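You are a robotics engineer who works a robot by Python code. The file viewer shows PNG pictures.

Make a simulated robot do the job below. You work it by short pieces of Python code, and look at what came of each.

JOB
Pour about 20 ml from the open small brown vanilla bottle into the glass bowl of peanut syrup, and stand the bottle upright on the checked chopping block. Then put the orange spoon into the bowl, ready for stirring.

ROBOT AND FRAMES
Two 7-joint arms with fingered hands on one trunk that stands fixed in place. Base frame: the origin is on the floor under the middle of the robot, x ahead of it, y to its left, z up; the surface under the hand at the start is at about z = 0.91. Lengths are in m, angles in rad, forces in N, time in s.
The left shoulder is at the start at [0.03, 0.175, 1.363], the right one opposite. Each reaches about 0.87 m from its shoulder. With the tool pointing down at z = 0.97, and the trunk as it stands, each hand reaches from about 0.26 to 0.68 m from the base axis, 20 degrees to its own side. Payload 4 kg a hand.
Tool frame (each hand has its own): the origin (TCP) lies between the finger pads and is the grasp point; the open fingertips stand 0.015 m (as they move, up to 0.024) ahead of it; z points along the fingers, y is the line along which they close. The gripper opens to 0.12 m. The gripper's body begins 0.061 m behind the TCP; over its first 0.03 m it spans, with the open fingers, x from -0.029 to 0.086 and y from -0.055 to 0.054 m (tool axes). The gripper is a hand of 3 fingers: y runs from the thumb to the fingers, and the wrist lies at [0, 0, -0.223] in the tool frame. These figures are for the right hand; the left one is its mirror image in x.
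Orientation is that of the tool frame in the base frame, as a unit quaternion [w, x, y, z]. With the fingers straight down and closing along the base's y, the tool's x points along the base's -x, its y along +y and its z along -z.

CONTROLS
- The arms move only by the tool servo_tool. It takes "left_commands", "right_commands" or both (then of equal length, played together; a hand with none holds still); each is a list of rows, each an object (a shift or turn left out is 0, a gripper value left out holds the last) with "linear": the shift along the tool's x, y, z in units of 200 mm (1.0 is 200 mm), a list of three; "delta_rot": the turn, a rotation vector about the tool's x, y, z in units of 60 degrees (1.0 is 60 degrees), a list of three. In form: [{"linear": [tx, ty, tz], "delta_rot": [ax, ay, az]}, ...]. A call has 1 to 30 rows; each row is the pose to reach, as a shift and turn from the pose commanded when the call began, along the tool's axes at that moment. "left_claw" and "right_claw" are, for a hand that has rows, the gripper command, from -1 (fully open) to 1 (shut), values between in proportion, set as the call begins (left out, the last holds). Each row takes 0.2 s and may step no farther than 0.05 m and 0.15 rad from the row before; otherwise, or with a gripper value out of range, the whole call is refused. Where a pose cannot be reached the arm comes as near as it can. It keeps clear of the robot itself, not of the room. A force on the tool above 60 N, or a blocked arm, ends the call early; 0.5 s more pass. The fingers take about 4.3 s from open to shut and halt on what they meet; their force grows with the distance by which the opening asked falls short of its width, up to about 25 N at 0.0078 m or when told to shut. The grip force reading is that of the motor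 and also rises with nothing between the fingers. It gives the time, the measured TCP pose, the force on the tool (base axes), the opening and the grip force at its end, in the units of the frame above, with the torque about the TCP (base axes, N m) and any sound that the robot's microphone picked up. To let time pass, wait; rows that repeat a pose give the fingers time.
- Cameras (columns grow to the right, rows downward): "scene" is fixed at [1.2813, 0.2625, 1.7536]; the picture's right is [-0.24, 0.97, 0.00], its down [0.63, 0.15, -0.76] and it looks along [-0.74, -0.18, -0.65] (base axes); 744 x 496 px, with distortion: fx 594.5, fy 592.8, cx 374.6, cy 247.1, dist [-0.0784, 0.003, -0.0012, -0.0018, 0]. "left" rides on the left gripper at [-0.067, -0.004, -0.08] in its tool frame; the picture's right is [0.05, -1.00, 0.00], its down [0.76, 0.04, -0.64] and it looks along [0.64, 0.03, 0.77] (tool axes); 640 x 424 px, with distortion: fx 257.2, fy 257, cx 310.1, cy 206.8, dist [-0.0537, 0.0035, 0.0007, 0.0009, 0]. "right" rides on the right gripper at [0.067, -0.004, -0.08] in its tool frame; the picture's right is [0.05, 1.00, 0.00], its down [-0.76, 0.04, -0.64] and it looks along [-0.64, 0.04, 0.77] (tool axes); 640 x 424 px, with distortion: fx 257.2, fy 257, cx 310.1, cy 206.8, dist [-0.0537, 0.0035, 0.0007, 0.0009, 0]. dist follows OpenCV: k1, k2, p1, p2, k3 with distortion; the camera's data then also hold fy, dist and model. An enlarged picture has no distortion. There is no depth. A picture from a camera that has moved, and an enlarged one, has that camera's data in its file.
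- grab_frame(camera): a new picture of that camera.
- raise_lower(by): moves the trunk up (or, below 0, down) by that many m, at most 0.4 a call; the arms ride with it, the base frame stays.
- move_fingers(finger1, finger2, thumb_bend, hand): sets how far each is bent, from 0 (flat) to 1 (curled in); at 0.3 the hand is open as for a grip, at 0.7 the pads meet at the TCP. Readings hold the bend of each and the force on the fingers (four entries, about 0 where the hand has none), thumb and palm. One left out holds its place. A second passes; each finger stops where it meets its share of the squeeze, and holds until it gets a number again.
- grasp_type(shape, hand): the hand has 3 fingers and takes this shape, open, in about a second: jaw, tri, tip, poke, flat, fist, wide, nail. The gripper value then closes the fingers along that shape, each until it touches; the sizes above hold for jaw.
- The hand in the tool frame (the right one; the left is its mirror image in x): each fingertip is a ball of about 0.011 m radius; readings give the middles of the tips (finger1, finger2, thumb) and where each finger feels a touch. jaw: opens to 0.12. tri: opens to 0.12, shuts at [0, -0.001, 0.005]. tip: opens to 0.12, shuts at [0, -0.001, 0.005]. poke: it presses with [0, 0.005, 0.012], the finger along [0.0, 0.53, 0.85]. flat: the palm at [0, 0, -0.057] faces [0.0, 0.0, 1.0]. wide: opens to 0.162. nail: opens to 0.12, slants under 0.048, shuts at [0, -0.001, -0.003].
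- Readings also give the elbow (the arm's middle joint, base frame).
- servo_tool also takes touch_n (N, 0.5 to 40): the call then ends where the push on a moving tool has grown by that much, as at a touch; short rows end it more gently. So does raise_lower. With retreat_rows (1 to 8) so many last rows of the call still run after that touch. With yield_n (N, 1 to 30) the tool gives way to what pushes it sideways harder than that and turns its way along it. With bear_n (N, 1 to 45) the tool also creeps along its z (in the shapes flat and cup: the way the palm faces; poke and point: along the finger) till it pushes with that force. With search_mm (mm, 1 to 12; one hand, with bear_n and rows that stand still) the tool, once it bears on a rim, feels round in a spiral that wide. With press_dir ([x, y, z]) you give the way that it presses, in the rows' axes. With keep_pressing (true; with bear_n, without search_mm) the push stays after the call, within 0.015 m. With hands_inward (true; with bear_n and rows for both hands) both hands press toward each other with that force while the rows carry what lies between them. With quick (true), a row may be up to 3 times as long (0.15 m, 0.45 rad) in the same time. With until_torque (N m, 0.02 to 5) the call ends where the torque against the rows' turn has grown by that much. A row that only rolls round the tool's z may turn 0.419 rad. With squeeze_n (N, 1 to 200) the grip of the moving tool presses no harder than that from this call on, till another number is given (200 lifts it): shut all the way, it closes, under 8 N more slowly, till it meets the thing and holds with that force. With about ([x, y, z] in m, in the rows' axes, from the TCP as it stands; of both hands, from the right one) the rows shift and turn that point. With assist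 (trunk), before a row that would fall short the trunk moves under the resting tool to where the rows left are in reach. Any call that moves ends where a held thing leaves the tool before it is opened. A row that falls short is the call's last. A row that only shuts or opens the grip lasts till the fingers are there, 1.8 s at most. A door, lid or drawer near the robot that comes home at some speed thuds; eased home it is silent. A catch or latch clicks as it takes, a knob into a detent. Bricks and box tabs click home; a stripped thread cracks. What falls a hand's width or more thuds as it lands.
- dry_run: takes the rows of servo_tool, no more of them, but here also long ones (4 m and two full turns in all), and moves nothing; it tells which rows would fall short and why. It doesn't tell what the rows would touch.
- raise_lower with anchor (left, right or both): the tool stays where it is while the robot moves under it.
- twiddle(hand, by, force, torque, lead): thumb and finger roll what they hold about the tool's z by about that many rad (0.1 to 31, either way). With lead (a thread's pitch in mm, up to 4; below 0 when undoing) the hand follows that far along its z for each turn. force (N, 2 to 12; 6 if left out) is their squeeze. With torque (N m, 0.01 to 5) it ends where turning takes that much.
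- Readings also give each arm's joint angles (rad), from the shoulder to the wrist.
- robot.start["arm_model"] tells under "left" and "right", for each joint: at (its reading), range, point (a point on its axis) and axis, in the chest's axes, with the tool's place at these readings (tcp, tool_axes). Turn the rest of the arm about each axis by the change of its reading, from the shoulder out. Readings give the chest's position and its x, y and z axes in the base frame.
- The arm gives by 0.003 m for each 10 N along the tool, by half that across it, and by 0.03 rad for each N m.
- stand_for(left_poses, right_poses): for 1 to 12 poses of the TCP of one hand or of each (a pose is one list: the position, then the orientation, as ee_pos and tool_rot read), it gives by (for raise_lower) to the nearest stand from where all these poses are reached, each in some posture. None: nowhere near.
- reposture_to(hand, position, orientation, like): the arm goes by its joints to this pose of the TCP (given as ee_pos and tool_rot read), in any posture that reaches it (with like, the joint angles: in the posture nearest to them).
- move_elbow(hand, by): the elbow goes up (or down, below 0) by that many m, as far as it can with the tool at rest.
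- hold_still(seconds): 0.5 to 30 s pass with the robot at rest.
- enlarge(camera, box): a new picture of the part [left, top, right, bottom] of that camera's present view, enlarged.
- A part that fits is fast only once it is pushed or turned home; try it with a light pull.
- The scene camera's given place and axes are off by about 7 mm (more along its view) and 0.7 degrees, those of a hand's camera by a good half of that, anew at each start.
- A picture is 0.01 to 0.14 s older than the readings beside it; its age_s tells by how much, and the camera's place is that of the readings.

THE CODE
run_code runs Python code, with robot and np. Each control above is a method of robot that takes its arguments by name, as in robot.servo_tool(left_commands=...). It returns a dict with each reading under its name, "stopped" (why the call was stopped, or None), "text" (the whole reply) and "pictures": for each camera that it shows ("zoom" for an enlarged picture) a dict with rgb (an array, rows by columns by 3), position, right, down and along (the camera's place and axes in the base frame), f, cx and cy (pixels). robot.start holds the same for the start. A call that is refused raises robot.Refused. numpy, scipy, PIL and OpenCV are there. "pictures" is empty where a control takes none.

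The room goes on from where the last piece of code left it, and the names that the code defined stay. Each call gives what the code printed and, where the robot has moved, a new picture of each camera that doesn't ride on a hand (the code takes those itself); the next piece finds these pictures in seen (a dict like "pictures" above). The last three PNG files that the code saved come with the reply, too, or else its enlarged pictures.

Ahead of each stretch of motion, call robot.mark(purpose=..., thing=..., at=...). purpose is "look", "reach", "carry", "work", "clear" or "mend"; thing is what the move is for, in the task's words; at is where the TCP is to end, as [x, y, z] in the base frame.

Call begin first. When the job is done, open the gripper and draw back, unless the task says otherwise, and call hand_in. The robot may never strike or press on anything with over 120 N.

Request:
begin()

```text
The code runs in /workdir/runs/start0.
time_s: 0.0
left_ee_pos: [0.5116, 0.3487, 1.3354]
left_tool_rot: [0.0, 0.0, 1.0, 0.001]
left_force: [0.2, -0.1, -0.3]
left_wrist_torque: [0.0, 0.02, -0.03]
left_opening: 0.12
left_grasp_force: 0.0
left_shape: jaw
left_bend: [0.3, 0.3, 0.3]
left_finger forces: [0.0, 0.0, 0.0, 0.0, 0.0, 0.0]
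left_fingertips: [[-0.0161, 0.0707, 0.0051], [0.0147, 0.0714, 0.0052], [0.0007, -0.0728, 0.0029]]
left_joint angles: [0.175, 0.475, -0.035, 1.332, -0.342, 1.279, 1.457]
left_elbow: [0.2106, 0.3019, 1.6121]
right_ee_pos: [0.5135, -0.1709, 1.3796]
right_tool_rot: [0.001, 0.0, 1.0, 0.0]
right_force: [0.7, -0.8, 0.1]
right_wrist_torque: [0.01, 0.01, -0.04]
right_opening: 0.1201
right_grasp_force: 0.0
right_shape: jaw
right_bend: [0.3, 0.3, 0.3]
right_finger forces: [0.0, 0.1, 0.0, 0.0, 0.0, 0.1]
right_fingertips: [[0.0152, 0.0705, 0.0052], [-0.0151, 0.0703, 0.0058], [-0.0001, -0.0719, 0.0033]]
right_joint angles: [-0.344, 0.49, -0.25, 1.384, -0.237, 1.332, -1.388]
right_elbow: [0.2083, -0.2194, 1.6414]
trunk travel left (down, up): [-0.425, 0.115]
chest position: [0.0008, -0.0006, 1.3629]
chest axes: [[1.0, 0.0, -0.0004], [0.0, 1.0, 0.0], [0.0004, 0.0, 1.0]]
at 0 s; pictures: scene
```

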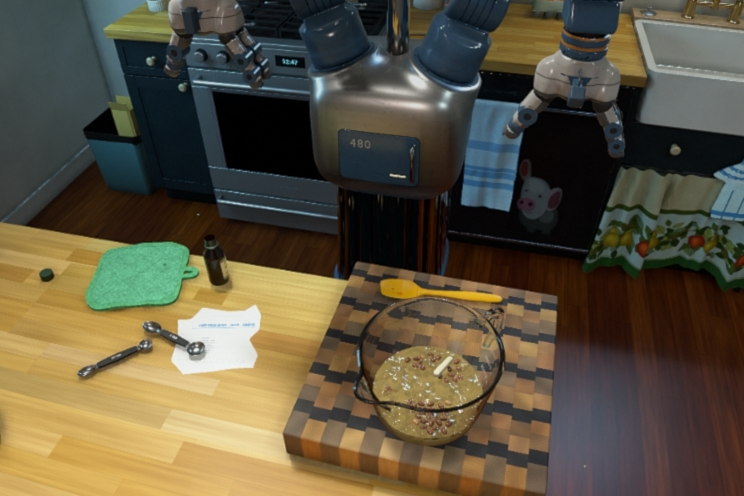

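```python
from PIL import Image
import cv2
print(robot.start.keys())
print(robot.start['arm_model'])
def save(p,name):
    Image.fromarray(np.asarray(p['rgb']).astype(np.uint8)).save(name)
sc=robot.start['pictures']['scene']
print({k:v for k,v in sc.items() if k!='rgb'})
L0=robot.grab_frame(camera='left')['pictures']['left']
R0=robot.grab_frame(camera='right')['pictures']['right']
print({k:v for k,v in L0.items() if k!='rgb'})
print({k:v for k,v in R0.items() if k!='rgb'})
save(L0,'L0.png');save(R0,'R0.png')
zb=robot.enlarge(camera='scene',box=[160,220,280,300])['pictures']['zoom']
print({k:v for k,v in zb.items() if k!='rgb'}, zb['rgb'].shape)
save(zb,'zb.png')
```

```text
dict_keys(['stopped', 'text', 'time_s', 'left_ee_pos', 'left_tool_rot', 'left_force', 'left_wrist_torque', 'left_opening', 'left_grasp_force', 'left_shape', 'left_bend', 'left_finger forces', 'left_fingertips', 'left_joint angles', 'left_elbow', 'right_ee_pos', 'right_tool_rot', 'right_force', 'right_wrist_torque', 'right_opening', 'right_grasp_force', 'right_shape', 'right_bend', 'right_finger forces', 'right_fingertips', 'right_joint angles', 'right_elbow', 'trunk travel left (down, up)', 'chest position', 'chest axes', 'pictures', 'arm_model'])
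{'left': {'at': [0.17418, 0.47473, -0.03421, 1.33116, -0.34191, 1.27898, 1.45683], 'range': [[-2.25147, 2.25147], [-1.46608, 2.05949], [-2.56563, 2.56563], [0.03491, 2.56563], [-2.86234, 2.86234], [-2.00713, 2.00713], [-3.00197, 3.00197]], 'point': [[0.0295, 0.1201, -0.1501], [0.0294, 0.175, 0.0002], [0.0744, 0.2128, 0.0809], [0.2105, 0.3019, 0.2515], [0.3123, 0.3257, 0.2558], [0.5111, 0.3485, 0.1958], [0.5112, 0.3485, 0.1258]], 'axis': [[-0.0004, 0.3429, 0.9394], [-0.1731, 0.9252, -0.3378], [-0.4499, -0.3793, -0.8085], [-0.2029, 0.9251, -0.3211], [-0.9517, -0.109, 0.2872], [-0.1138, 0.9935, 0.0], [-0.0005, -0.0001, 1.0]], 'slides': [False, False, False, False, False, False, False], 'tcp': [0.5112, 0.3485, -0.0268], 'tool_axes': [[-1.0, 0.0, -0.0005], [0.0, 1.0, 0.0001], [0.0005, 0.0001, -1.0]]}, 'right': {'at': [-0.34453, 0.49009, -0.25028, 1.38317, -0.23719, 1.33099, -1.38823], 'range': [[-2.25147, 2.25147], [-1.46608, 2.05949], [-2.56563, 2.56563], [0.03491, 2.56563], [-2.86234, 2.86234], [-2.00713, 2.00713], [-3.00197, 3.00197]], 'point': [[0.0295, -0.1202, -0.1501], [0.0294, -0.1751, 0.0002], [0.0736, -0.1903, 0.0884], [0.2088, -0.2185, 0.2795], [0.3124, -0.208, 0.2902], [0.5119, -0.1712, 0.2406], [0.512, -0.1711, 0.1706]], 'axis': [[0.0004, 0.3429, -0.9394], [-0.3378, 0.8842, 0.3227], [0.4428, -0.1532, 0.8835], [-0.1216, 0.9659, 0.2285], [0.9553, 0.1764, -0.2371], [-0.1815, 0.9834, 0.0002], [0.0004, 0.0003, -1.0]], 'slides': [False, False, False, False, False, False, False], 'tcp': [0.512, -0.1711, 0.018], 'tool_axes': [[-1.0, 0.0, -0.0004], [0.0, 1.0, 0.0003], [0.0004, 0.0003, -1.0]]}}
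{'position': array([1.2813, 0.2625, 1.7536]), 'right': array([-0.2353,  0.9719,  0.    ]), 'down': array([ 0.6327,  0.1532, -0.7591]), 'along': array([-0.7378, -0.1786, -0.651 ]), 'f': 594.5, 'cx': 374.6, 'cy': 247.1, 'fy': 592.8, 'dist': array([-0.0784,  0.003 , -0.0012, -0.0018,  0.    ]), 'model': 'radial', 'age_s': 0.021}
{'position': array([0.5794, 0.3454, 1.4137]), 'right': array([-5.380e-02, -9.985e-01, -2.000e-04]), 'down': array([-0.7642,  0.041 ,  0.6436]), 'along': array([-0.6427,  0.0348, -0.7653]), 'f': 257.2, 'cx': 310.1, 'cy': 206.8, 'fy': 257.0, 'dist': array([-0.0537,  0.0035,  0.0007,  0.0009,  0.    ]), 'model': 'radial', 'age_s': 0.045}
{'position': array([ 0.4464, -0.1743,  1.459 ]), 'right': array([-5.470e-02,  9.985e-01, -5.000e-04]), 'down': array([0.7639, 0.0422, 0.6438]), 'along': array([ 0.6429,  0.0348, -0.7652]), 'f': 257.2, 'cx': 310.1, 'cy': 206.8, 'fy': 257.0, 'dist': array([-0.0537,  0.0035,  0.0007,  0.0009,  0.    ]), 'model': 'radial', 'age_s': 0.051}
{'position': array([1.2813, 0.2625, 1.7536]), 'right': array([-0.2353,  0.9719,  0.    ]), 'down': array([ 0.6327,  0.1532, -0.7591]), 'along': array([-0.7378, -0.1786, -0.651 ]), 'f': 3628.8, 'cx': 1321.9, 'cy': 169.6, 'age_s': 0.021} (500, 744, 3)
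at 0 s; pictures: L0.png, R0.png, zb.png
```

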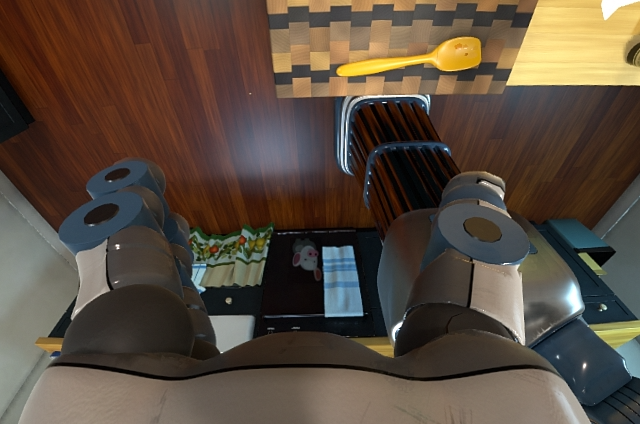

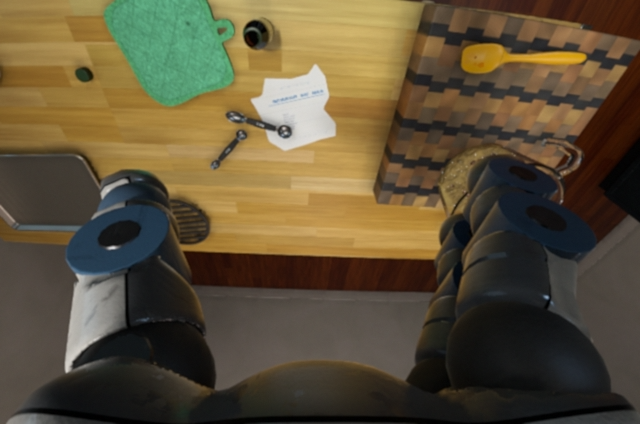

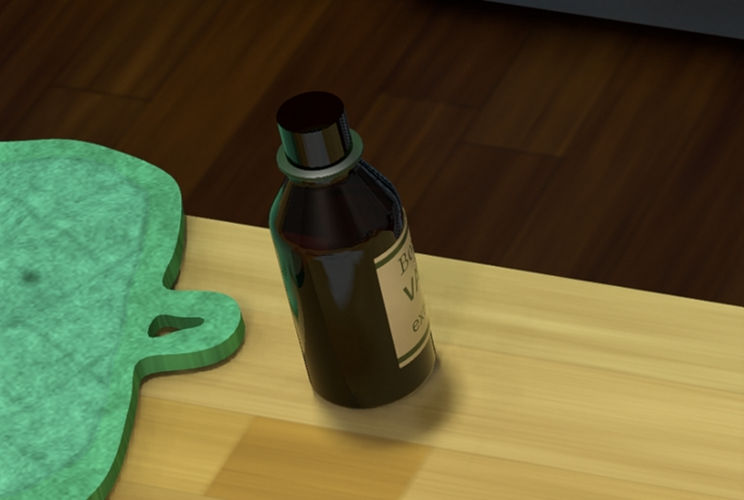

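```python
zbowl=robot.enlarge(camera='scene',box=[330,270,570,450])['pictures']['zoom'];save(zbowl,'zbowl.png')
zRb=robot.enlarge(camera='right',box=[210,0,310,70])['pictures']['zoom'];save(zRb,'zRb.png')
zRs=robot.enlarge(camera='right',box=[370,0,640,220])['pictures']['zoom'];save(zRs,'zRs.png')
for z in (zbowl,zRb,zRs): print({k:v for k,v in z.items() if k!='rgb'}, z['rgb'].shape)
```

```text
{'position': array([1.2813, 0.2625, 1.7536]), 'right': array([-0.2353,  0.9719,  0.    ]), 'down': array([ 0.6327,  0.1532, -0.7591]), 'along': array([-0.7378, -0.1786, -0.651 ]), 'f': 1608.7, 'cx': 162.5, 'cy': -62.4, 'age_s': 0.021} (500, 744, 3)
{'position': array([ 0.4464, -0.1743,  1.459 ]), 'right': array([-5.470e-02,  9.985e-01, -5.000e-04]), 'down': array([0.7639, 0.0422, 0.6438]), 'along': array([ 0.6429,  0.0348, -0.7652]), 'f': 1392.8, 'cx': 605.1, 'cy': 1176.1, 'age_s': 0.051} (422, 640, 3)
{'position': array([ 0.4464, -0.1743,  1.459 ]), 'right': array([-5.470e-02,  9.985e-01, -5.000e-04]), 'down': array([0.7639, 0.0422, 0.6438]), 'along': array([ 0.6429,  0.0348, -0.7652]), 'f': 430.6, 'cx': 4.5, 'cy': 398.6, 'age_s': 0.051} (422, 640, 3)
at 0 s; pictures: zbowl.png, zRb.png, zRs.png
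```

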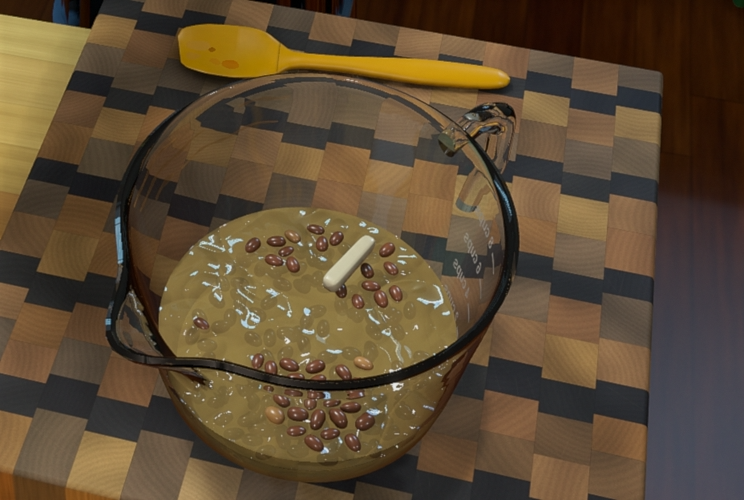

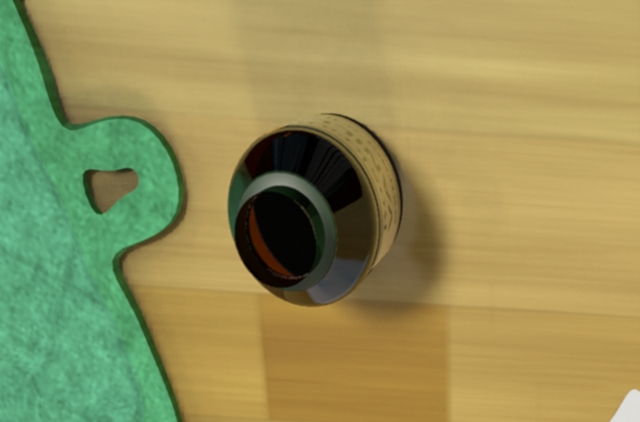

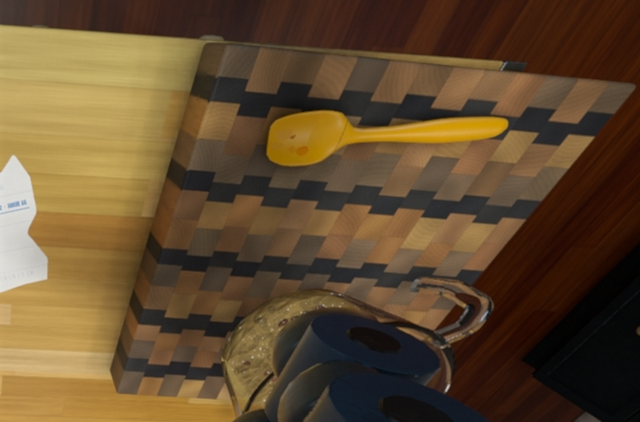

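```python
from scipy.spatial.transform import Rotation as Rot
np.set_printoptions(precision=4,suppress=True,linewidth=150)
def cam_R(p):
    M=np.array([p['right'],p['down'],p['along']]).T
    u,s,vt=np.linalg.svd(M);return u@vt
def ray(p,u,v):
    K=np.array([[p['f'],0,p['cx']],[0,p.get('fy',p['f']),p['cy']],[0,0,1.]])
    d=np.array(p.get('dist',np.zeros(5)),float)
    xy=cv2.undistortPoints(np.array([[[u,v]]],float),K,d)[0,0]
    r=cam_R(p)@np.array([xy[0],xy[1],1.]);return np.array(p['position'],float),r/np.linalg.norm(r)
def proj(p,X):
    X=np.atleast_2d(X).astype(float)
    K=np.array([[p['f'],0,p['cx']],[0,p.get('fy',p['f']),p['cy']],[0,0,1.]])
    d=np.array(p.get('dist',np.zeros(5)),float)
    Xc=(X-p['position'])@cam_R(p)
    return cv2.projectPoints(Xc,np.zeros(3),np.zeros(3),K,d)[0][:,0,:]
def onz(p,u,v,z):
    o,r=ray(p,u,v);return o+r*(z-o[2])/r[2]
def tri(*obs):
    A=np.zeros((3,3));b=np.zeros(3);rs=[]
    for p,u,v in obs:
        o,r=ray(p,u,v);M=np.eye(3)-np.outer(r,r);A+=M;b+=M@o;rs.append((o,M))
    X=np.linalg.solve(A,b);return X,[float(np.linalg.norm(M@(X-o))) for o,M in rs]
print('mouth',tri((zb,310.5,111),(zRb,276,236)))
print('cap on table',tri((sc,46.5,272),(R0,83,74)))
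print('potholder hole',tri((zb,175,323),(zRb,108,186)))
print('spoon end',tri((zbowl,510,80),(zRs,508,124),(L0,336,71)))
print('spoon end sc+L',tri((zbowl,510,80),(L0,336,71)))
print('spoon tip',tri((zbowl,179,45),(zRs,268,142),(L0,481,52)))
print('block corner near left',tri((zbowl,662,72),(zRs,636,85),(L0,277,97)))
print('block corner near right',tri((sc,357,262),(zRs,224,44),(L0,503,93)))
print('block corner far right',tri((sc,283.5,433),(zRs,119,393)))
print('paper corner',tri((sc,256,305),(R0,316,64)))
zLs=robot.enlarge(camera='left',box=[320,0,500,110])['pictures']['zoom'];save(zLs,'zLs.png')
zSs=robot.enlarge(camera='scene',box=[370,250,510,340])['pictures']['zoom'];save(zSs,'zSs.png')
zRs2=robot.enlarge(camera='right',box=[450,10,600,110])['pictures']['zoom'];save(zRs2,'zRs2.png')
```

```text
mouth (array([ 0.4974, -0.2576,  1.0198]), [0.0008008430208172637, 0.000800843020817355])
cap on table (array([ 0.577 , -0.618 ,  0.9207]), [0.002265802027566105, 0.0022658020275659507])
potholder hole (array([ 0.4988, -0.329 ,  0.9139]), [0.0020848607277966337, 0.0020848607277965726])
spoon end (array([0.4848, 0.3108, 0.9732]), [0.0005748184399091582, 0.0006366492317322687, 0.0008416434578351484])
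spoon end sc+L (array([0.4855, 0.3107, 0.9736]), [0.0006095126224408648, 0.0006095126224410027])
spoon tip (array([0.5081, 0.0877, 0.9756]), [0.0008851331927351822, 0.0032321287064150687, 0.0032496382990671083])
block corner near left (array([0.4489, 0.41  , 0.9682]), [0.002016281967804556, 0.0004054312124433489, 0.0016885418440983839])
block corner near right (array([0.4397, 0.0217, 0.9637]), [0.0013138547804251728, 0.001810342064525426, 0.0005933651075002813])
block corner far right (array([0.8394, 0.0158, 0.9675]), [0.00042072845212362704, 0.00042072845212382876])
paper corner (array([ 0.5481, -0.1566,  0.907 ]), [0.001284130118321643, 0.0012841301183216885])
at 0 s; pictures: zLs.png, zSs.png, zRs2.png
```

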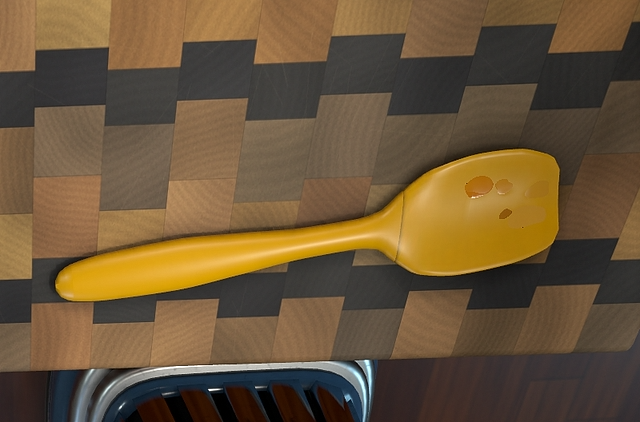

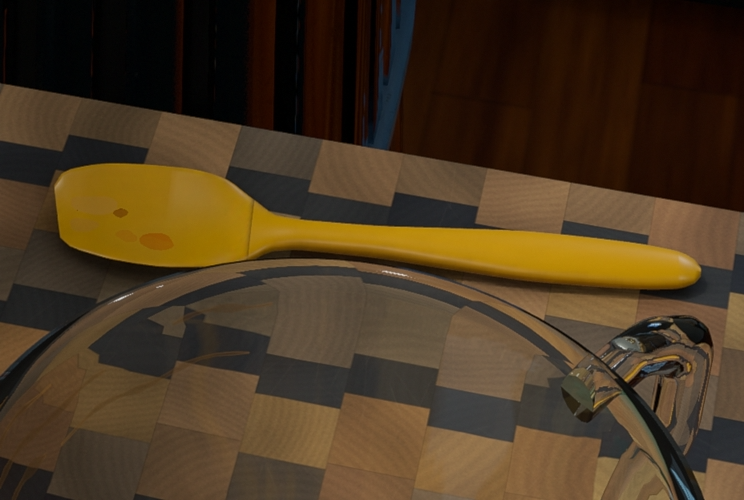

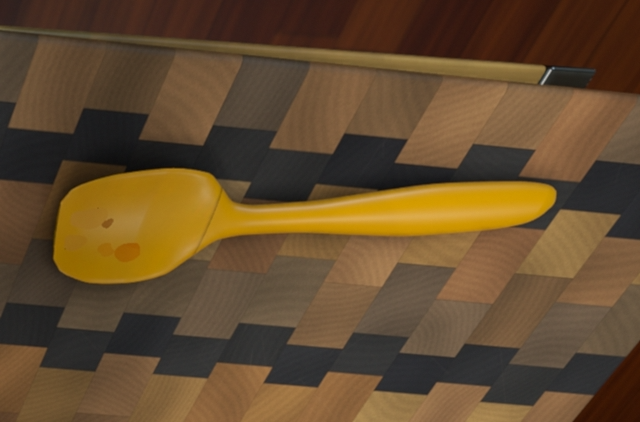

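```python
def gam(a,g=0.45):
    return (255*(np.asarray(a,float)/255)**g).clip(0,255).astype(np.uint8)
def avgzoom(cam,box,n=4):
    ps=[robot.enlarge(camera=cam,box=box)['pictures']['zoom'] for i in range(n)]
    p=dict(ps[0]);p['rgb']=np.mean([np.asarray(q['rgb'],float) for q in ps],0);return p
zb2=avgzoom('scene',[165,228,265,296])
print({k:v for k,v in zb2.items() if k!='rgb'})
im=gam(zb2['rgb'],0.5)
im=cv2.resize(im[20:480,220:540],None,fx=2.2,fy=2.2,interpolation=cv2.INTER_CUBIC)
Image.fromarray(im).save('a.png')
im=cv2.resize(gam(zRb['rgb'],0.5)[90:330,200:440],None,fx=3.5,fy=3.5,interpolation=cv2.INTER_CUBIC)
Image.fromarray(im).save('b.png')
zLb=robot.enlarge(camera='left',box=[560,10,640,80])['pictures']['zoom'];Image.fromarray(gam(zLb['rgb'],0.7)).save('c.png')
```

```text
{'position': array([1.2813, 0.2625, 1.7536]), 'right': array([-0.2353,  0.9719,  0.    ]), 'down': array([ 0.6327,  0.1532, -0.7591]), 'along': array([-0.7378, -0.1786, -0.651 ]), 'f': 4318.4, 'cx': 1538.7, 'cy': 139.8, 'age_s': 0.021}
at 0 s; pictures: a.png, b.png, c.png
```

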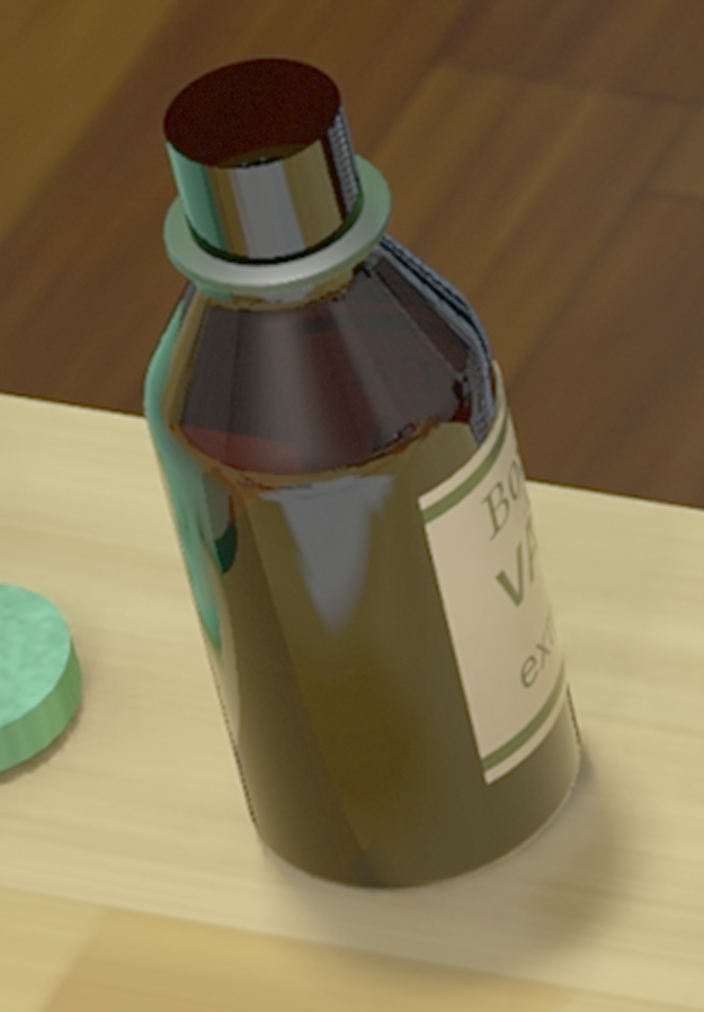

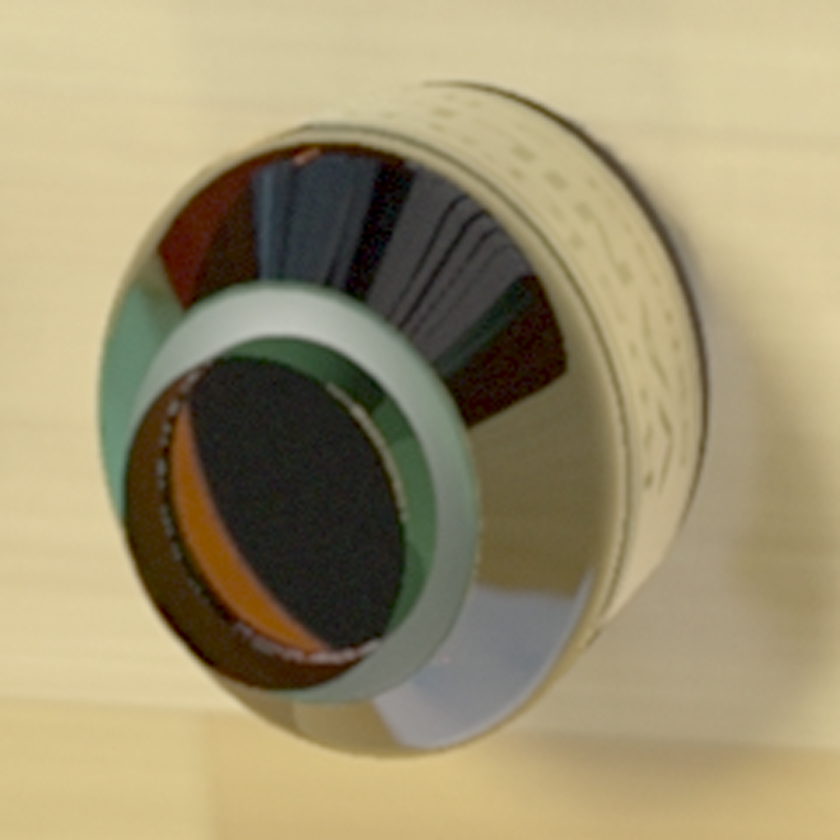

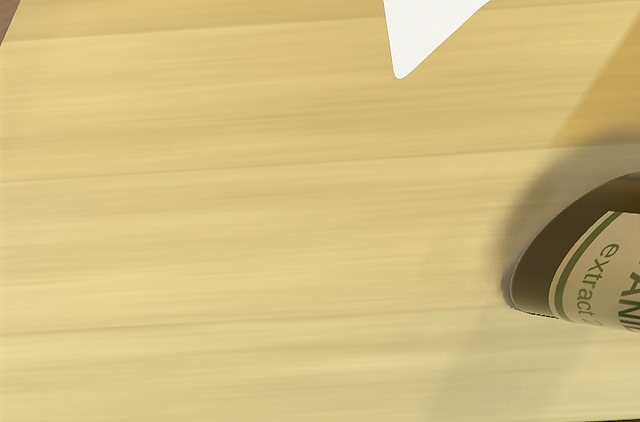

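```python
from scipy.optimize import least_squares
def circ(c,r,n=180):
    t=np.linspace(0,2*np.pi,n);return np.c_[c[0]+r*np.cos(t),c[1]+r*np.sin(t),np.full(n,c[2])]
def cdist(p,c,r,pts):
    uv=proj(p,circ(c,r,1440))
    cen=uv.mean(0)
    out=[]
    for q in pts:
        d=np.linalg.norm(uv-q,axis=1);i=d.argmin()
        t=uv[(i+1)%1439]-uv[i-1 if i>0 else 1438];t/=np.linalg.norm(t);n=np.array([t[1],-t[0]])
        out.append(n@(q-uv[i]))
    return np.array(out)
A=lambda pts:(np.array(pts,float)+.5)/2.2-.5+[220,20]
B=lambda pts:(np.array(pts,float)+.5)/3.5-.5+[200,90]
mouthA=A([(164,128),(180,90),(220,65),(270,57),(320,70),(341,100),(325,135),(280,160),(230,168),(185,155)])
mouthB=B([(123,500),(135,420),(180,370),(230,356),(300,375),(370,440),(404,530),(392,620),(350,672),(280,689),(200,655),(145,585)])
baseA=A([(262,840),(300,870),(380,888),(460,875),(530,835),(572,785)])
baseB=B([(440,82),(520,95),(600,145),(670,235),(706,340),(708,440),(690,510)])
f=lambda x:np.r_[cdist(zb2,x[:3],x[3],mouthA),cdist(zRb,x[:3],x[3],mouthB)]
s=least_squares(f,[.497,-.2576,1.02,.011],diff_step=1e-4);print('mouth',s.x,s.fun.round(1));mouth=s.x
f=lambda x:np.r_[cdist(zb2,x[:3],x[3],baseA),cdist(zRb,x[:3],x[3],baseB)]
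s=least_squares(f,[.497,-.2576,.91,.022],diff_step=1e-4);print('base',s.x,s.fun.round(1))
# scene only, with the axis fixed by the mouth
s=least_squares(lambda x:cdist(zb2,[x[0],x[1],mouth[2]],x[2],mouthA),[.497,-.2576,.011],diff_step=1e-4);axS=s.x;print(axS,s.fun.round(1))
s=least_squares(lambda x:cdist(zRb,[x[0],x[1],mouth[2]],x[2],mouthB),[.497,-.2576,.011],diff_step=1e-4);axR=s.x;print(axR,s.fun.round(1))
s=least_squares(lambda x:cdist(zb2,[axS[0],axS[1],x[0]],x[1],baseA),[.91,.022],diff_step=1e-4);print(s.x,s.fun.round(1))
im=cv2.resize(gam(zb2['rgb'],0.5)[20:480,220:540],None,fx=2.2,fy=2.2,interpolation=cv2.INTER_CUBIC).copy()
im2=cv2.resize(gam(zRb['rgb'],0.5)[90:330,200:440],None,fx=3.5,fy=3.5,interpolation=cv2.INTER_CUBIC).copy()
prof=[(.912,.021),(.95,.0212),(.98,.0212),(1.0,.0108),(1.005,.0135),(mouth[2],mouth[3])]
for z,r in prof:
    uv=(proj(zb2,circ([axS[0],axS[1],z],r))-[220,20]+.5)*2.2-.5
    cv2.polylines(im,[uv.round().astype(np.int32)],True,(0,255,255),1)
    uv=(proj(zRb,circ([axR[0],axR[1],z],r))-[200,90]+.5)*3.5-.5
    cv2.polylines(im2,[uv.round().astype(np.int32)],True,(0,255,255),1)
Image.fromarray(im).save('a.png');Image.fromarray(im2).save('b.png')
```

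```text
mouth [ 0.4982 -0.2579  1.02    0.0105] [ 5.3  3.2  1.  -0.3 -2.5 -5.1 -3.9 -1.4  0.1  3.1 -2.4 -3.1 -1.4  1.   3.9  4.1  2.8  1.2 -0.3 -1.2 -1.7 -2.1]
base [ 0.4975 -0.2571  0.9078  0.0198] [-0.   1.1  0.7 -0.  -0.6 -4.3 -2.4  0.5  2.5  2.8  1.8  0.3 -1.6]
[ 0.4978 -0.2566  0.0105] [-0.  -0.1 -0.5  0.   0.5 -0.1 -0.4  0.1 -0.2  0.5]
[ 0.4985 -0.2587  0.0105] [ 0.3 -1.2 -1.  -0.   1.3  0.9 -0.2 -0.8 -0.9  0.2  0.9  0.9]
[0.9091 0.0206] [ 1.3  1.3  0.3 -0.4 -0.2 -2.4]
at 0 s; pictures: a.png, b.png
```

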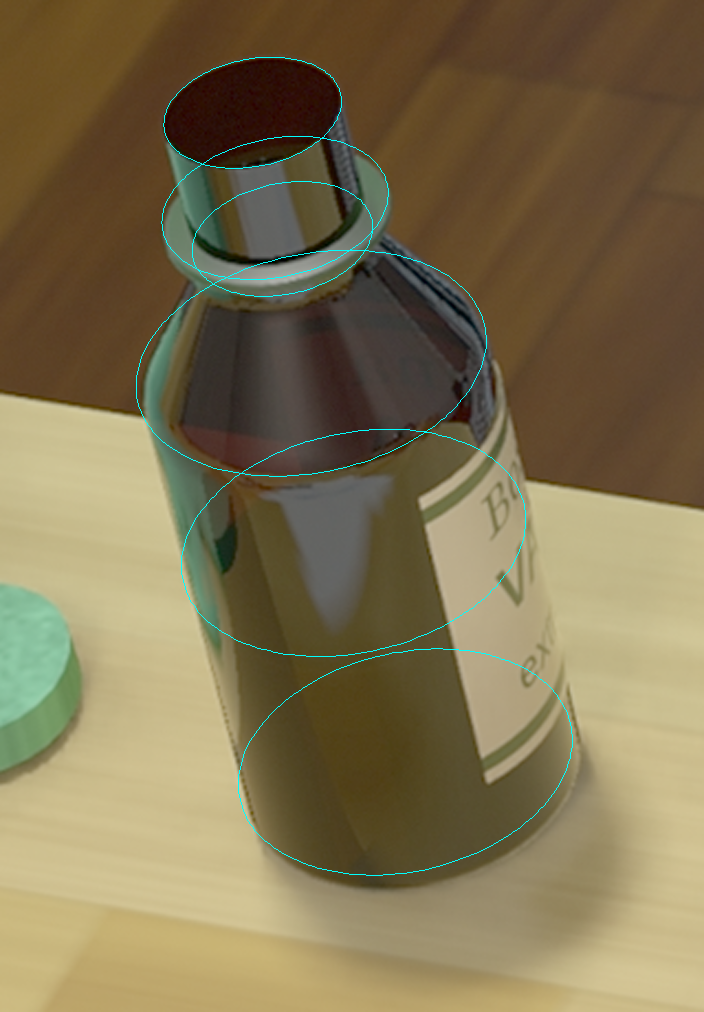

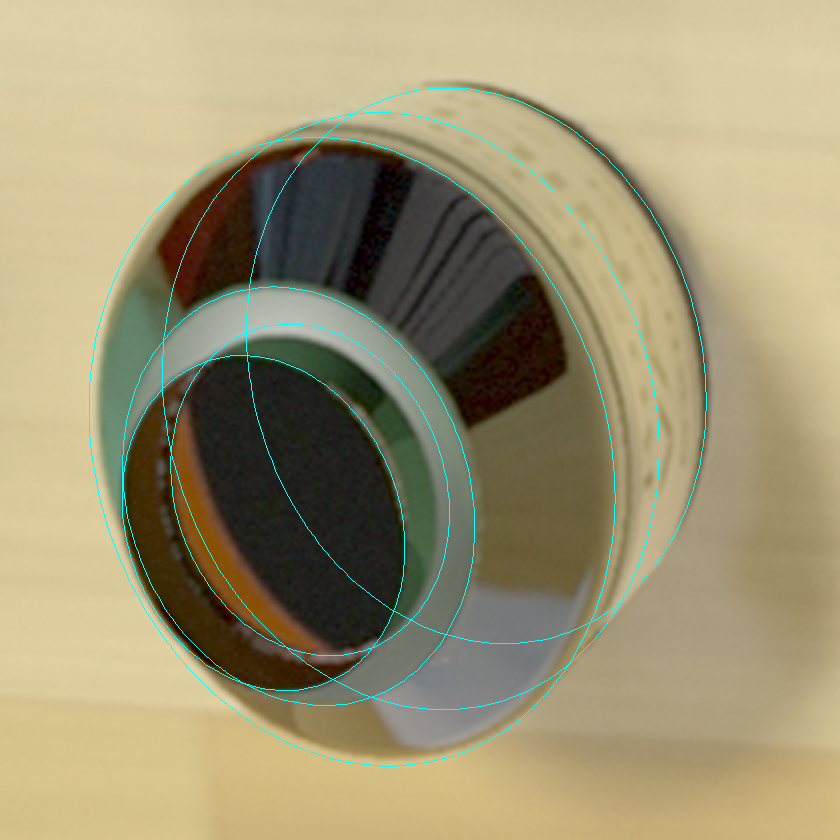

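```python
rimS=np.array([(300,75),(360,80),(420,102),(470,140),(503,190),(513,250),(500,300),(460,348),(400,375),(340,385),(280,380),(122,210),(135,165),(170,120),(230,87)],float)
zRbw=avgzoom('right',[420,120,610,245]);Image.fromarray(cv2.resize(gam(zRbw['rgb'],.7),None,fx=1.6,fy=1.6,interpolation=cv2.INTER_CUBIC)).save('a.png')
for z in (1.06,1.08,1.1,1.12,1.14):
    s=least_squares(lambda x:cdist(zbowl,[x[0],x[1],z],x[2],rimS),[.7,.24,.1],diff_step=1e-4);print(z,s.x,s.fun.std().round(2))
syr=np.array([(160,305),(180,262),(225,223),(290,207),(360,218),(420,257),(452,305),(458,340),(320,462),(250,447),(390,445)],float)
for z in (.98,.99,1.0,1.01,1.02):
    s=least_squares(lambda x:cdist(zbowl,[x[0],x[1],z],x[2],syr),[.7,.24,.08],diff_step=1e-4);print('syr',z,s.x,s.fun.std().round(2))
bot=np.array([(200,440),(250,473),(320,484),(380,470),(420,440)],float)
s=least_squares(lambda x:cdist(zbowl,[x[0],x[1],.968],x[2],bot),[.7,.24,.08],diff_step=1e-4);print('bot',s.x,s.fun.std().round(2))
zh=robot.enlarge(camera='scene',box=[460,10,690,165])['pictures']['zoom'];save(zh,'b.png')
r=robot.grab_frame(camera='scene');print(r.keys(),r['text'])
```

```text
1.06 [0.7041 0.2104 0.108 ] 1.15
1.08 [0.7208 0.2119 0.1049] 1.15
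1.1 [0.7374 0.2134 0.1018] 1.15
1.12 [0.7541 0.2149 0.0987] 1.15
1.14 [0.7707 0.2164 0.0955] 1.15
syr 0.98 [0.7187 0.2122 0.0868] 1.02
syr 0.99 [0.726  0.2129 0.0857] 1.02
syr 1.0 [0.7333 0.2135 0.0845] 1.02
syr 1.01 [0.7405 0.2142 0.0834] 1.02
syr 1.02 [0.7478 0.2148 0.0823] 1.02
bot [0.7314 0.2127 0.0815] 0.36
dict_keys(['stopped', 'text', 'taken', 'pictures']) taken
at 0 s; pictures: a.png, b.png
```

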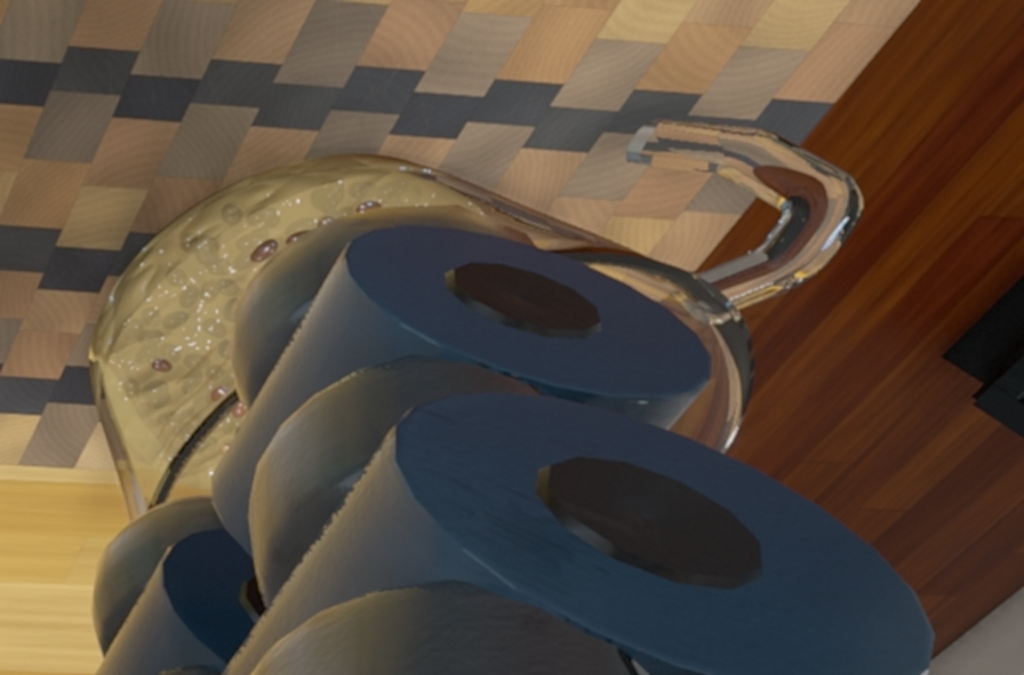

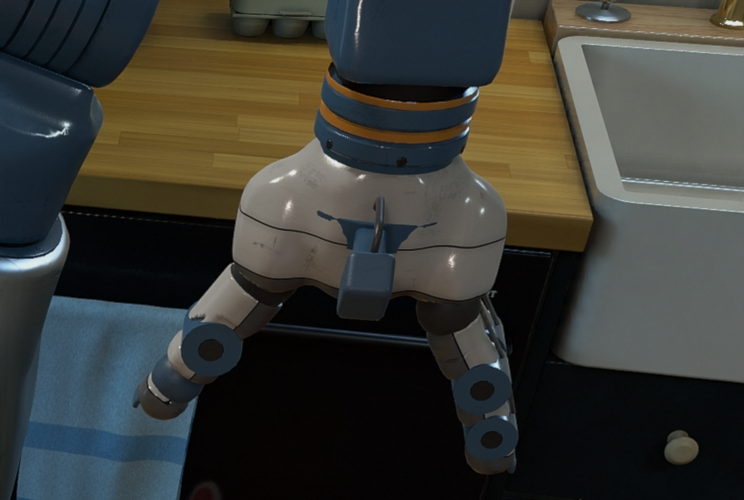

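```python
AM=robot.start['arm_model']
def fk(side,q,full=False):
    m=AM[side];R=np.eye(3);t=np.zeros(3);pts=[]
    for i in range(7):
        a=np.array(m['axis'][i]);a=a/np.linalg.norm(a);p=np.array(m['point'][i])
        pts.append(R@p+t)
        Ri=Rot.from_rotvec(a*(q[i]-m['at'][i])).as_matrix()
        t=R@(p-Ri@p)+t;R=R@Ri
    P=R@np.array(m['tcp'])+t;Rt=R@np.array(m['tool_axes']).T
    return (P,Rt,pts) if full else (P,Rt)
def q2R(q):return Rot.from_quat([q[1],q[2],q[3],q[0]]).as_matrix()
def R2q(R):
    q=Rot.from_matrix(R).as_quat();return [float(q[3]),float(q[0]),float(q[1]),float(q[2])]
def ik(side,P,R,q0,cz=1.363,w=0.003):
    rg=np.array(AM[side]['range']);Pc=np.array(P)-[0,0,cz];q0=np.clip(q0,rg[:,0]+.031,rg[:,1]-.031)
    def f(q):
        p,r=fk(side,q);return np.r_[p-Pc,0.3*Rot.from_matrix(r@R.T).as_rotvec(),w*(q-q0)]
    s=least_squares(f,q0,bounds=(rg[:,0]+.03,rg[:,1]-.03));return s.x,np.linalg.norm(s.fun[:6])
def Rz(d):return Rot.from_euler('z',d,degrees=True).as_matrix()
def Ry(d):return Rot.from_euler('y',d,degrees=True).as_matrix()
def Rx(d):return Rot.from_euler('x',d,degrees=True).as_matrix()
Rside=np.array([[0,0,1.],[0,-1,0],[1,0,0]]).T   # x up, y right, z ahead
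def side(yaw,pitch=0):return Rz(yaw)@Ry(pitch)@Rside
BOWL=np.array([.7314,.2127]);RIMZ=1.093
im=cv2.resize(gam(zRbw['rgb'],.7),None,fx=1.6,fy=1.6,interpolation=cv2.INTER_CUBIC).copy()
for z,r in((RIMZ,.103),(.997,.085),(.968,.0815)):
    cv2.polylines(im,[(proj(zRbw,circ([*BOWL,z],r))*1.6).round().astype(np.int32)],True,(0,255,255),1)
Image.fromarray(im).save('a.png')
qR=np.array(robot.start['right_joint angles'])
rng=np.random.default_rng(0);rg=np.array(AM['right']['range'])
for yaw in(0,20,40):
  for pitch in (0,15):
    sols=[]
    for k in range(8):
        q0=qR if k==0 else rng.uniform(rg[:,0],rg[:,1])
        q,e=ik('right',[.498,-.258,.955],side(yaw,pitch),q0)
        if e<.002:sols.append((k,q.round(2),(fk('right',q,True)[2][3]+[0,0,1.363]).round(2)))
    print(yaw,pitch);[print('  ',*s) for s in sols[:4]]
```

```text
0 0
   0 [ 0.9   1.62  0.17  1.67  2.25  1.52 -2.14] [ 0.24 -0.4   1.23]
   1 [-0.18  2.03 -0.85  1.67  0.48 -1.81  2.19] [ 0.32 -0.09  1.21]
   4 [-0.18  2.03 -0.85  1.67  0.48 -1.81  2.19] [ 0.32 -0.09  1.21]
   5 [ 1.63  2.03  0.85  1.67 -1.54 -0.7   0.68] [ 0.04 -0.39  1.11]
0 15
   0 [ 0.66  1.44 -0.    1.86  2.58  1.46 -2.02] [ 0.29 -0.37  1.3 ]
   1 [ 1.7   2.03  0.95  1.86 -0.84 -0.52 -0.02] [ 0.02 -0.39  1.11]
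   3 [ 1.13  1.55  0.44  1.86  2.34  1.13 -2.43] [ 0.18 -0.44  1.24]
   4 [ 0.8   1.45  0.13  1.86 -0.64 -1.38  1.  ] [ 0.27 -0.4   1.29]
20 0
   0 [ 0.95  1.54  0.12  1.54  1.86  1.32 -1.88] [ 0.23 -0.42  1.25]
   1 [ 0.98  1.55  0.15  1.54  1.83  1.29 -1.89] [ 0.22 -0.42  1.24]
   2 [ 1.36  1.7   0.6   1.54  1.41  0.85 -1.92] [ 0.12 -0.45  1.19]
   6 [ 0.73  1.54 -0.13  1.54  2.08  1.54 -1.79] [ 0.28 -0.38  1.26]
20 15
   0 [ 0.71  1.38 -0.09  1.74  2.15  1.26 -1.85] [ 0.28 -0.39  1.32]
   2 [ 0.64  1.38 -0.16  1.74 -0.94 -1.32  1.33] [ 0.29 -0.38  1.32]
   4 [ 0.65  1.38 -0.15  1.74 -0.95 -1.31  1.33] [ 0.29 -0.38  1.32]
   5 [ 1.71  1.96  1.06  1.74  1.09  0.03 -1.95] [ 0.02 -0.41  1.13]
40 0
   0 [ 1.01  1.55  0.2   1.3   1.34  1.2  -1.51] [ 0.21 -0.43  1.24]
   4 [ 0.96  1.54  0.13  1.3  -1.73 -1.25  1.62] [ 0.22 -0.42  1.25]
   5 [ 0.57  1.6  -0.44  1.3  -1.19 -1.67  1.67] [ 0.3  -0.34  1.26]
   6 [ 1.57  2.02  1.18  1.3  -0.2   0.75 -0.72] [ 0.06 -0.4   1.12]
40 15
   0 [ 0.84  1.36  0.03  1.52  1.57  1.05 -1.58] [ 0.25 -0.42  1.31]
   2 [ 1.55  1.82  1.07  1.52  2.83 -0.44  2.66] [ 0.07 -0.44  1.16]
   3 [ 0.81  1.36 -0.02  1.52 -1.54 -1.09  1.57] [ 0.26 -0.41  1.31]
   5 [ 1.65  2.03  1.3   1.52 -0.92  0.58 -0.06] [ 0.04 -0.4   1.12]
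at 0 s; pictures: a.png
```

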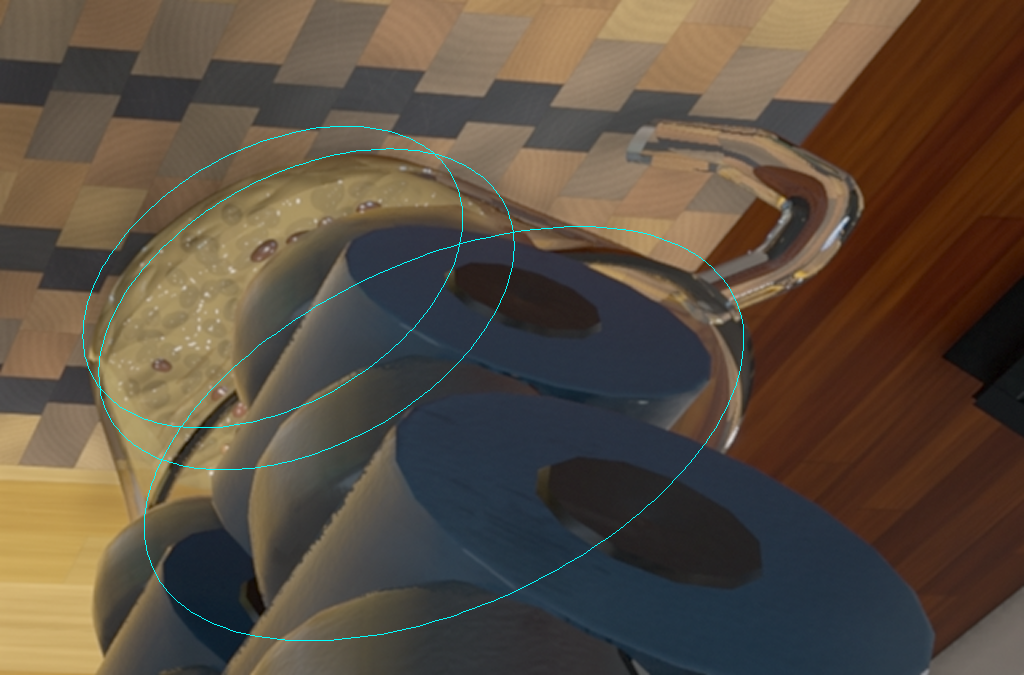

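```python
rimR=np.array([(160,495),(178,462),(205,425),(232,398),(580,256),(640,264),(690,283),(735,325),(747,370),(738,425)],float)/1.6
s=least_squares(lambda x:np.r_[cdist(zbowl,x[:3],x[3],rimS),cdist(zRbw,x[:3],x[3],rimR)],[.73,.21,1.1,.1],diff_step=1e-4);print(s.x,s.fun.round(1))
print('peanut',tri((zbowl,201,323),(zRbw,161/1.6,365/1.6)))
print('peanut',tri((zbowl,252,245),(zRbw,264/1.6,250/1.6)))
print('handle top',tri((zbowl,497,110),(zRbw,848/1.6,205/1.6)))
print('handle end',tri((zbowl,466,207),(zRbw,636/1.6,145/1.6)))
print('spot on spoon',tri((zSs,157,241),(zRs2,126,252),(zLs,479,187)))
print('spot on spoon',tri((zSs,120,213),(zRs2,107,223),(zLs,505,214)))
print('end',tri((zSs,701,271),(zRs2,556,196),(zLs,55,286)))
```

```text
[0.7378 0.2133 1.1005 0.102 ] [-0.2 -1.4 -1.3  0.1  1.7  2.5  0.6 -1.7  0.5 -0.  -0.4  1.4  1.8  0.7  0.3 -1.2 -0.9 -1.5 -1.2 -0.6  0.9  1.6  0.2 -1.2 -3.5]
peanut (array([0.7503, 0.1553, 1.0055]), [0.0008547161377492275, 0.0008547161377491627])
peanut (array([0.6899, 0.1729, 1.0061]), [0.0002394239350907306, 0.00023942393509066723])
handle top (array([0.6211, 0.3004, 1.0834]), [0.0020544787824175923, 0.002054478782417632])
handle end (array([0.6344, 0.2921, 1.0101]), [0.000803602429503356, 0.0008036024295032989])
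spot on spoon (array([0.5151, 0.1249, 0.9737]), [0.00011372216446457687, 0.002030468536262127, 0.0021163657564701155])
spot on spoon (array([0.5041, 0.1098, 0.9736]), [0.0006068478821564999, 0.0018145856437239744, 0.0021622230540570297])
end (array([0.4842, 0.3104, 0.9734]), [0.0008225743330293196, 0.00026257354567489545, 0.0009207778670576235])
at 0 s; pictures: none, as the robot has not moved
```

```python
BOWL=np.array([.7378,.2133]);RIMZ=1.104;BLK=.966
print('table edge',onz(sc,200,256,.91),onz(sc,100,238,.91),onz(sc,330,277,.91))
BOT=np.array([.4983,-.2582])
last=robot.start
CMD={s:(np.array(last[s+'_ee_pos']),q2R(last[s+'_tool_rot'])) for s in('left','right')}
def meas(s,r=None):
    r=r or last;return np.array(r[s+'_ee_pos']),q2R(r[s+'_tool_rot'])
def rows(s,poses):
    P0,R0_=CMD[s]
    return [{'linear':[float(v) for v in R0_.T@(P-P0)/.2],'delta_rot':[float(v) for v in Rot.from_matrix(R0_.T@R).as_rotvec()/(np.pi/3)]} for P,R in poses]
def steps(s,poses):
    ps=[CMD[s]]+list(poses)
    return max(np.linalg.norm(b[0]-a[0]) for a,b in zip(ps,ps[1:])),max(Rot.from_matrix(a[1].T@b[1]).magnitude() for a,b in zip(ps,ps[1:]))
def slerp(Ra,Rb,t):return Ra@Rot.from_rotvec(Rot.from_matrix(Ra.T@Rb).as_rotvec()*t).as_matrix()
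def ease(n,a=.25):
    t=np.arange(1,n+1)/n;v=1/(1-a)
    return np.where(t<a,v*t*t/(2*a),np.where(t>1-a,1-v*(1-t)**2/(2*a),v*(t-a/2)))
def bez(pts,t):
    pts=[np.array(p,float) for p in pts]
    while len(pts)>1:pts=[a*(1-t)+b*t for a,b in zip(pts,pts[1:])]
    return pts[0]
def show(s,r=None):
    r=r or last
    print('t',r['time_s'],'stopped',r['stopped'],{k[len(s)+1:]:v for k,v in r.items() if k.startswith(s+'_')},{k:v for k,v in r.items() if not k.startswith(('left_','right_')) and k not in('text','pictures','stopped','time_s','chest axes')})
    P,R=meas(s,r);print(' err',P-CMD[s][0],np.degrees(Rot.from_matrix(R@CMD[s][1].T).as_rotvec()))
def go(s,poses,claw=None,**kw):
    global last
    a={s+'_commands':rows(s,poses)}
    if claw is not None:a[s+'_claw']=float(claw)
    last=robot.servo_tool(**a,**kw)
    CMD[s]=(np.array(poses[-1][0]),poses[-1][1]) if not last['stopped'] else meas(s)
    show(s);return last
def dry(s,poses):
    r=robot.dry_run(**{s+'_commands':rows(s,poses)});print(steps(s,poses),r['text']);return r
def iktrack(s,poses,q0,every=3):
    q=np.array(q0)
    for i,(P,R) in enumerate(poses):
        q,e=ik(s,P,R,q,cz=last['chest position'][2])
        if i%every==0 or i==len(poses)-1:print(i,P.round(3),q.round(2),round(e,4),'wrist',(P-.223*R[:,2]).round(2),'elb',(fk(s,q,True)[2][3]+[0,0,last['chest position'][2]]).round(2))
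    return q
Rg=side(30);Pg=np.array([*BOT,.956]);Ppre=Pg-.085*Rg[:,2]+[0,0,.015]
P0,R0r=CMD['right']
path1=[(bez([P0,P0+[0,-.14,-.12],Ppre-.03*Rg[:,2]+[0,0,.09],Ppre],t),slerp(R0r,Rg,min(1,t/.97))) for t in ease(26,.18)]
q=iktrack('right',path1,qR)
dry('right',path1+[(Pg,Rg)])
```

```text
table edge [ 0.4426 -0.3273  0.91  ] [ 0.4406 -0.5773  0.91  ] [ 0.4391 -0.0359  0.91  ]
0 [ 0.513 -0.173  1.378] [-0.33  0.49 -0.25  1.38 -0.23  1.32 -1.39] 0.0 wrist [ 0.51 -0.18  1.6 ] elb [ 0.21 -0.22  1.64]
3 [ 0.511 -0.202  1.349] [-0.2   0.49 -0.26  1.41 -0.07  1.27 -1.41] 0.0 wrist [ 0.52 -0.24  1.57] elb [ 0.22 -0.24  1.63]
6 [ 0.5   -0.245  1.292] [ 0.06  0.52 -0.25  1.5   0.22  1.19 -1.49] 0.0 wrist [ 0.5  -0.34  1.49] elb [ 0.22 -0.29  1.61]
9 [ 0.481 -0.275  1.229] [ 0.32  0.59 -0.22  1.59  0.53  1.15 -1.6 ] 0.0 wrist [ 0.46 -0.42  1.4 ] elb [ 0.23 -0.33  1.58]
12 [ 0.459 -0.294  1.164] [ 0.56  0.73 -0.17  1.65  0.81  1.16 -1.72] 0.0 wrist [ 0.41 -0.47  1.29] elb [ 0.24 -0.38  1.53]
15 [ 0.439 -0.304  1.101] [ 0.77  0.91 -0.11  1.68  1.05  1.21 -1.79] 0.0 wrist [ 0.34 -0.49  1.18] elb [ 0.23 -0.42  1.46]
18 [ 0.425 -0.306  1.044] [ 0.95  1.12 -0.04  1.66  1.25  1.27 -1.81] 0.0 wrist [ 0.28 -0.48  1.08] elb [ 0.21 -0.45  1.38]
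21 [ 0.421 -0.304  0.995] [ 1.07  1.33  0.03  1.63  1.44  1.33 -1.77] 0.0 wrist [ 0.24 -0.43  1.  ] elb [ 0.19 -0.46  1.31]
24 [ 0.424 -0.301  0.972] [ 1.11  1.42  0.06  1.59  1.51  1.34 -1.74] 0.0 wrist [ 0.23 -0.41  0.97] elb [ 0.18 -0.46  1.27]
25 [ 0.425 -0.301  0.971] [ 1.11  1.43  0.06  1.59  1.51  1.34 -1.74] 0.0 wrist [ 0.23 -0.41  0.97] elb [ 0.18 -0.46  1.27]
(np.float64(0.08631338250816036), 0.13413014564264683) every row is in reach
right fingertips at the last pose, as now bent (base frame): [[0.536, -0.316, 0.972], [0.536, -0.316, 0.942], [0.463, -0.194, 0.957]]
at 0 s; pictures: scene
```

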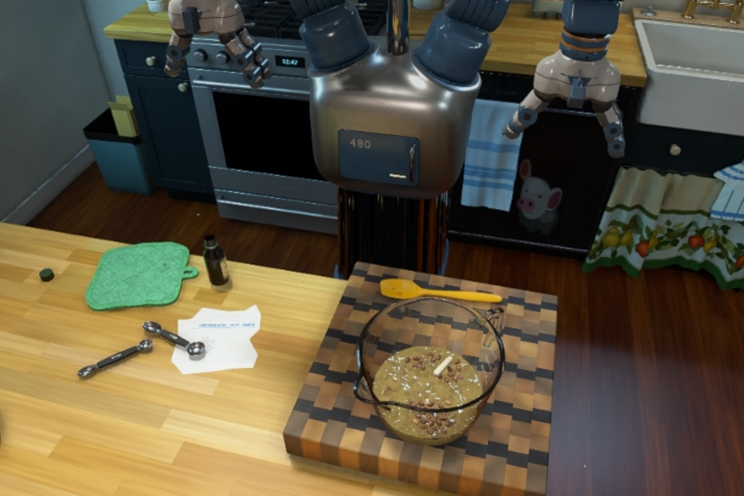

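```python
hp=np.array([[x,y,z] for x in(-.032,.032) for y in(-.084,0,.081) for z in(.02,-.05,-.109)]+[[.09,0,-.06]])
print('clear',min(np.linalg.norm((P+R@h)[:2]-BOT) for P,R in path1 for h in hp if (P+R@h)[2]<1.04))
robot.mark(purpose='reach',thing='small brown vanilla bottle',at=[float(v) for v in Pg])
go('right',path1,claw=-.45)
R1=robot.grab_frame(camera='right')['pictures']['right'];Image.fromarray(cv2.resize(gam(R1['rgb'],.7),None,fx=1.8,fy=1.8,interpolation=cv2.INTER_CUBIC)).save('a.png')
```

```text
clear 0.06499999999999999
t 5.5 stopped None {'ee_pos': [0.4238, -0.3008, 0.9708], 'tool_rot': [-0.186, 0.684, 0.184, 0.681], 'force': [0.0, -0.6, -0.3], 'wrist_torque': [-0.01, 0.01, 0.0], 'opening': 0.086, 'grasp_force': 0.2, 'shape': 'jaw', 'bend': [0.41, 0.41, 0.41], 'finger forces': [0.0, 0.0, 0.1, 0.1, 0.1, 0.0], 'fingertips': [[0.0145, 0.0539, 0.0047], [-0.0148, 0.0537, 0.0053], [0.0006, -0.0553, 0.0029]], 'joint angles': [1.105, 1.421, 0.052, 1.593, 1.517, 1.349, -1.742], 'elbow': [0.1813, -0.4595, 1.2737]} {"right joints allow a turn about the tool's z of": [4.712, -1.222], 'trunk travel left (down, up)': [-0.425, 0.115], 'chest position': [0.0006, -0.0006, 1.363]}
 err [-0.0009 -0.0001 -0.0002] [0.0936 0.2767 0.3326]
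at 6 s; pictures: scene, a.png
```

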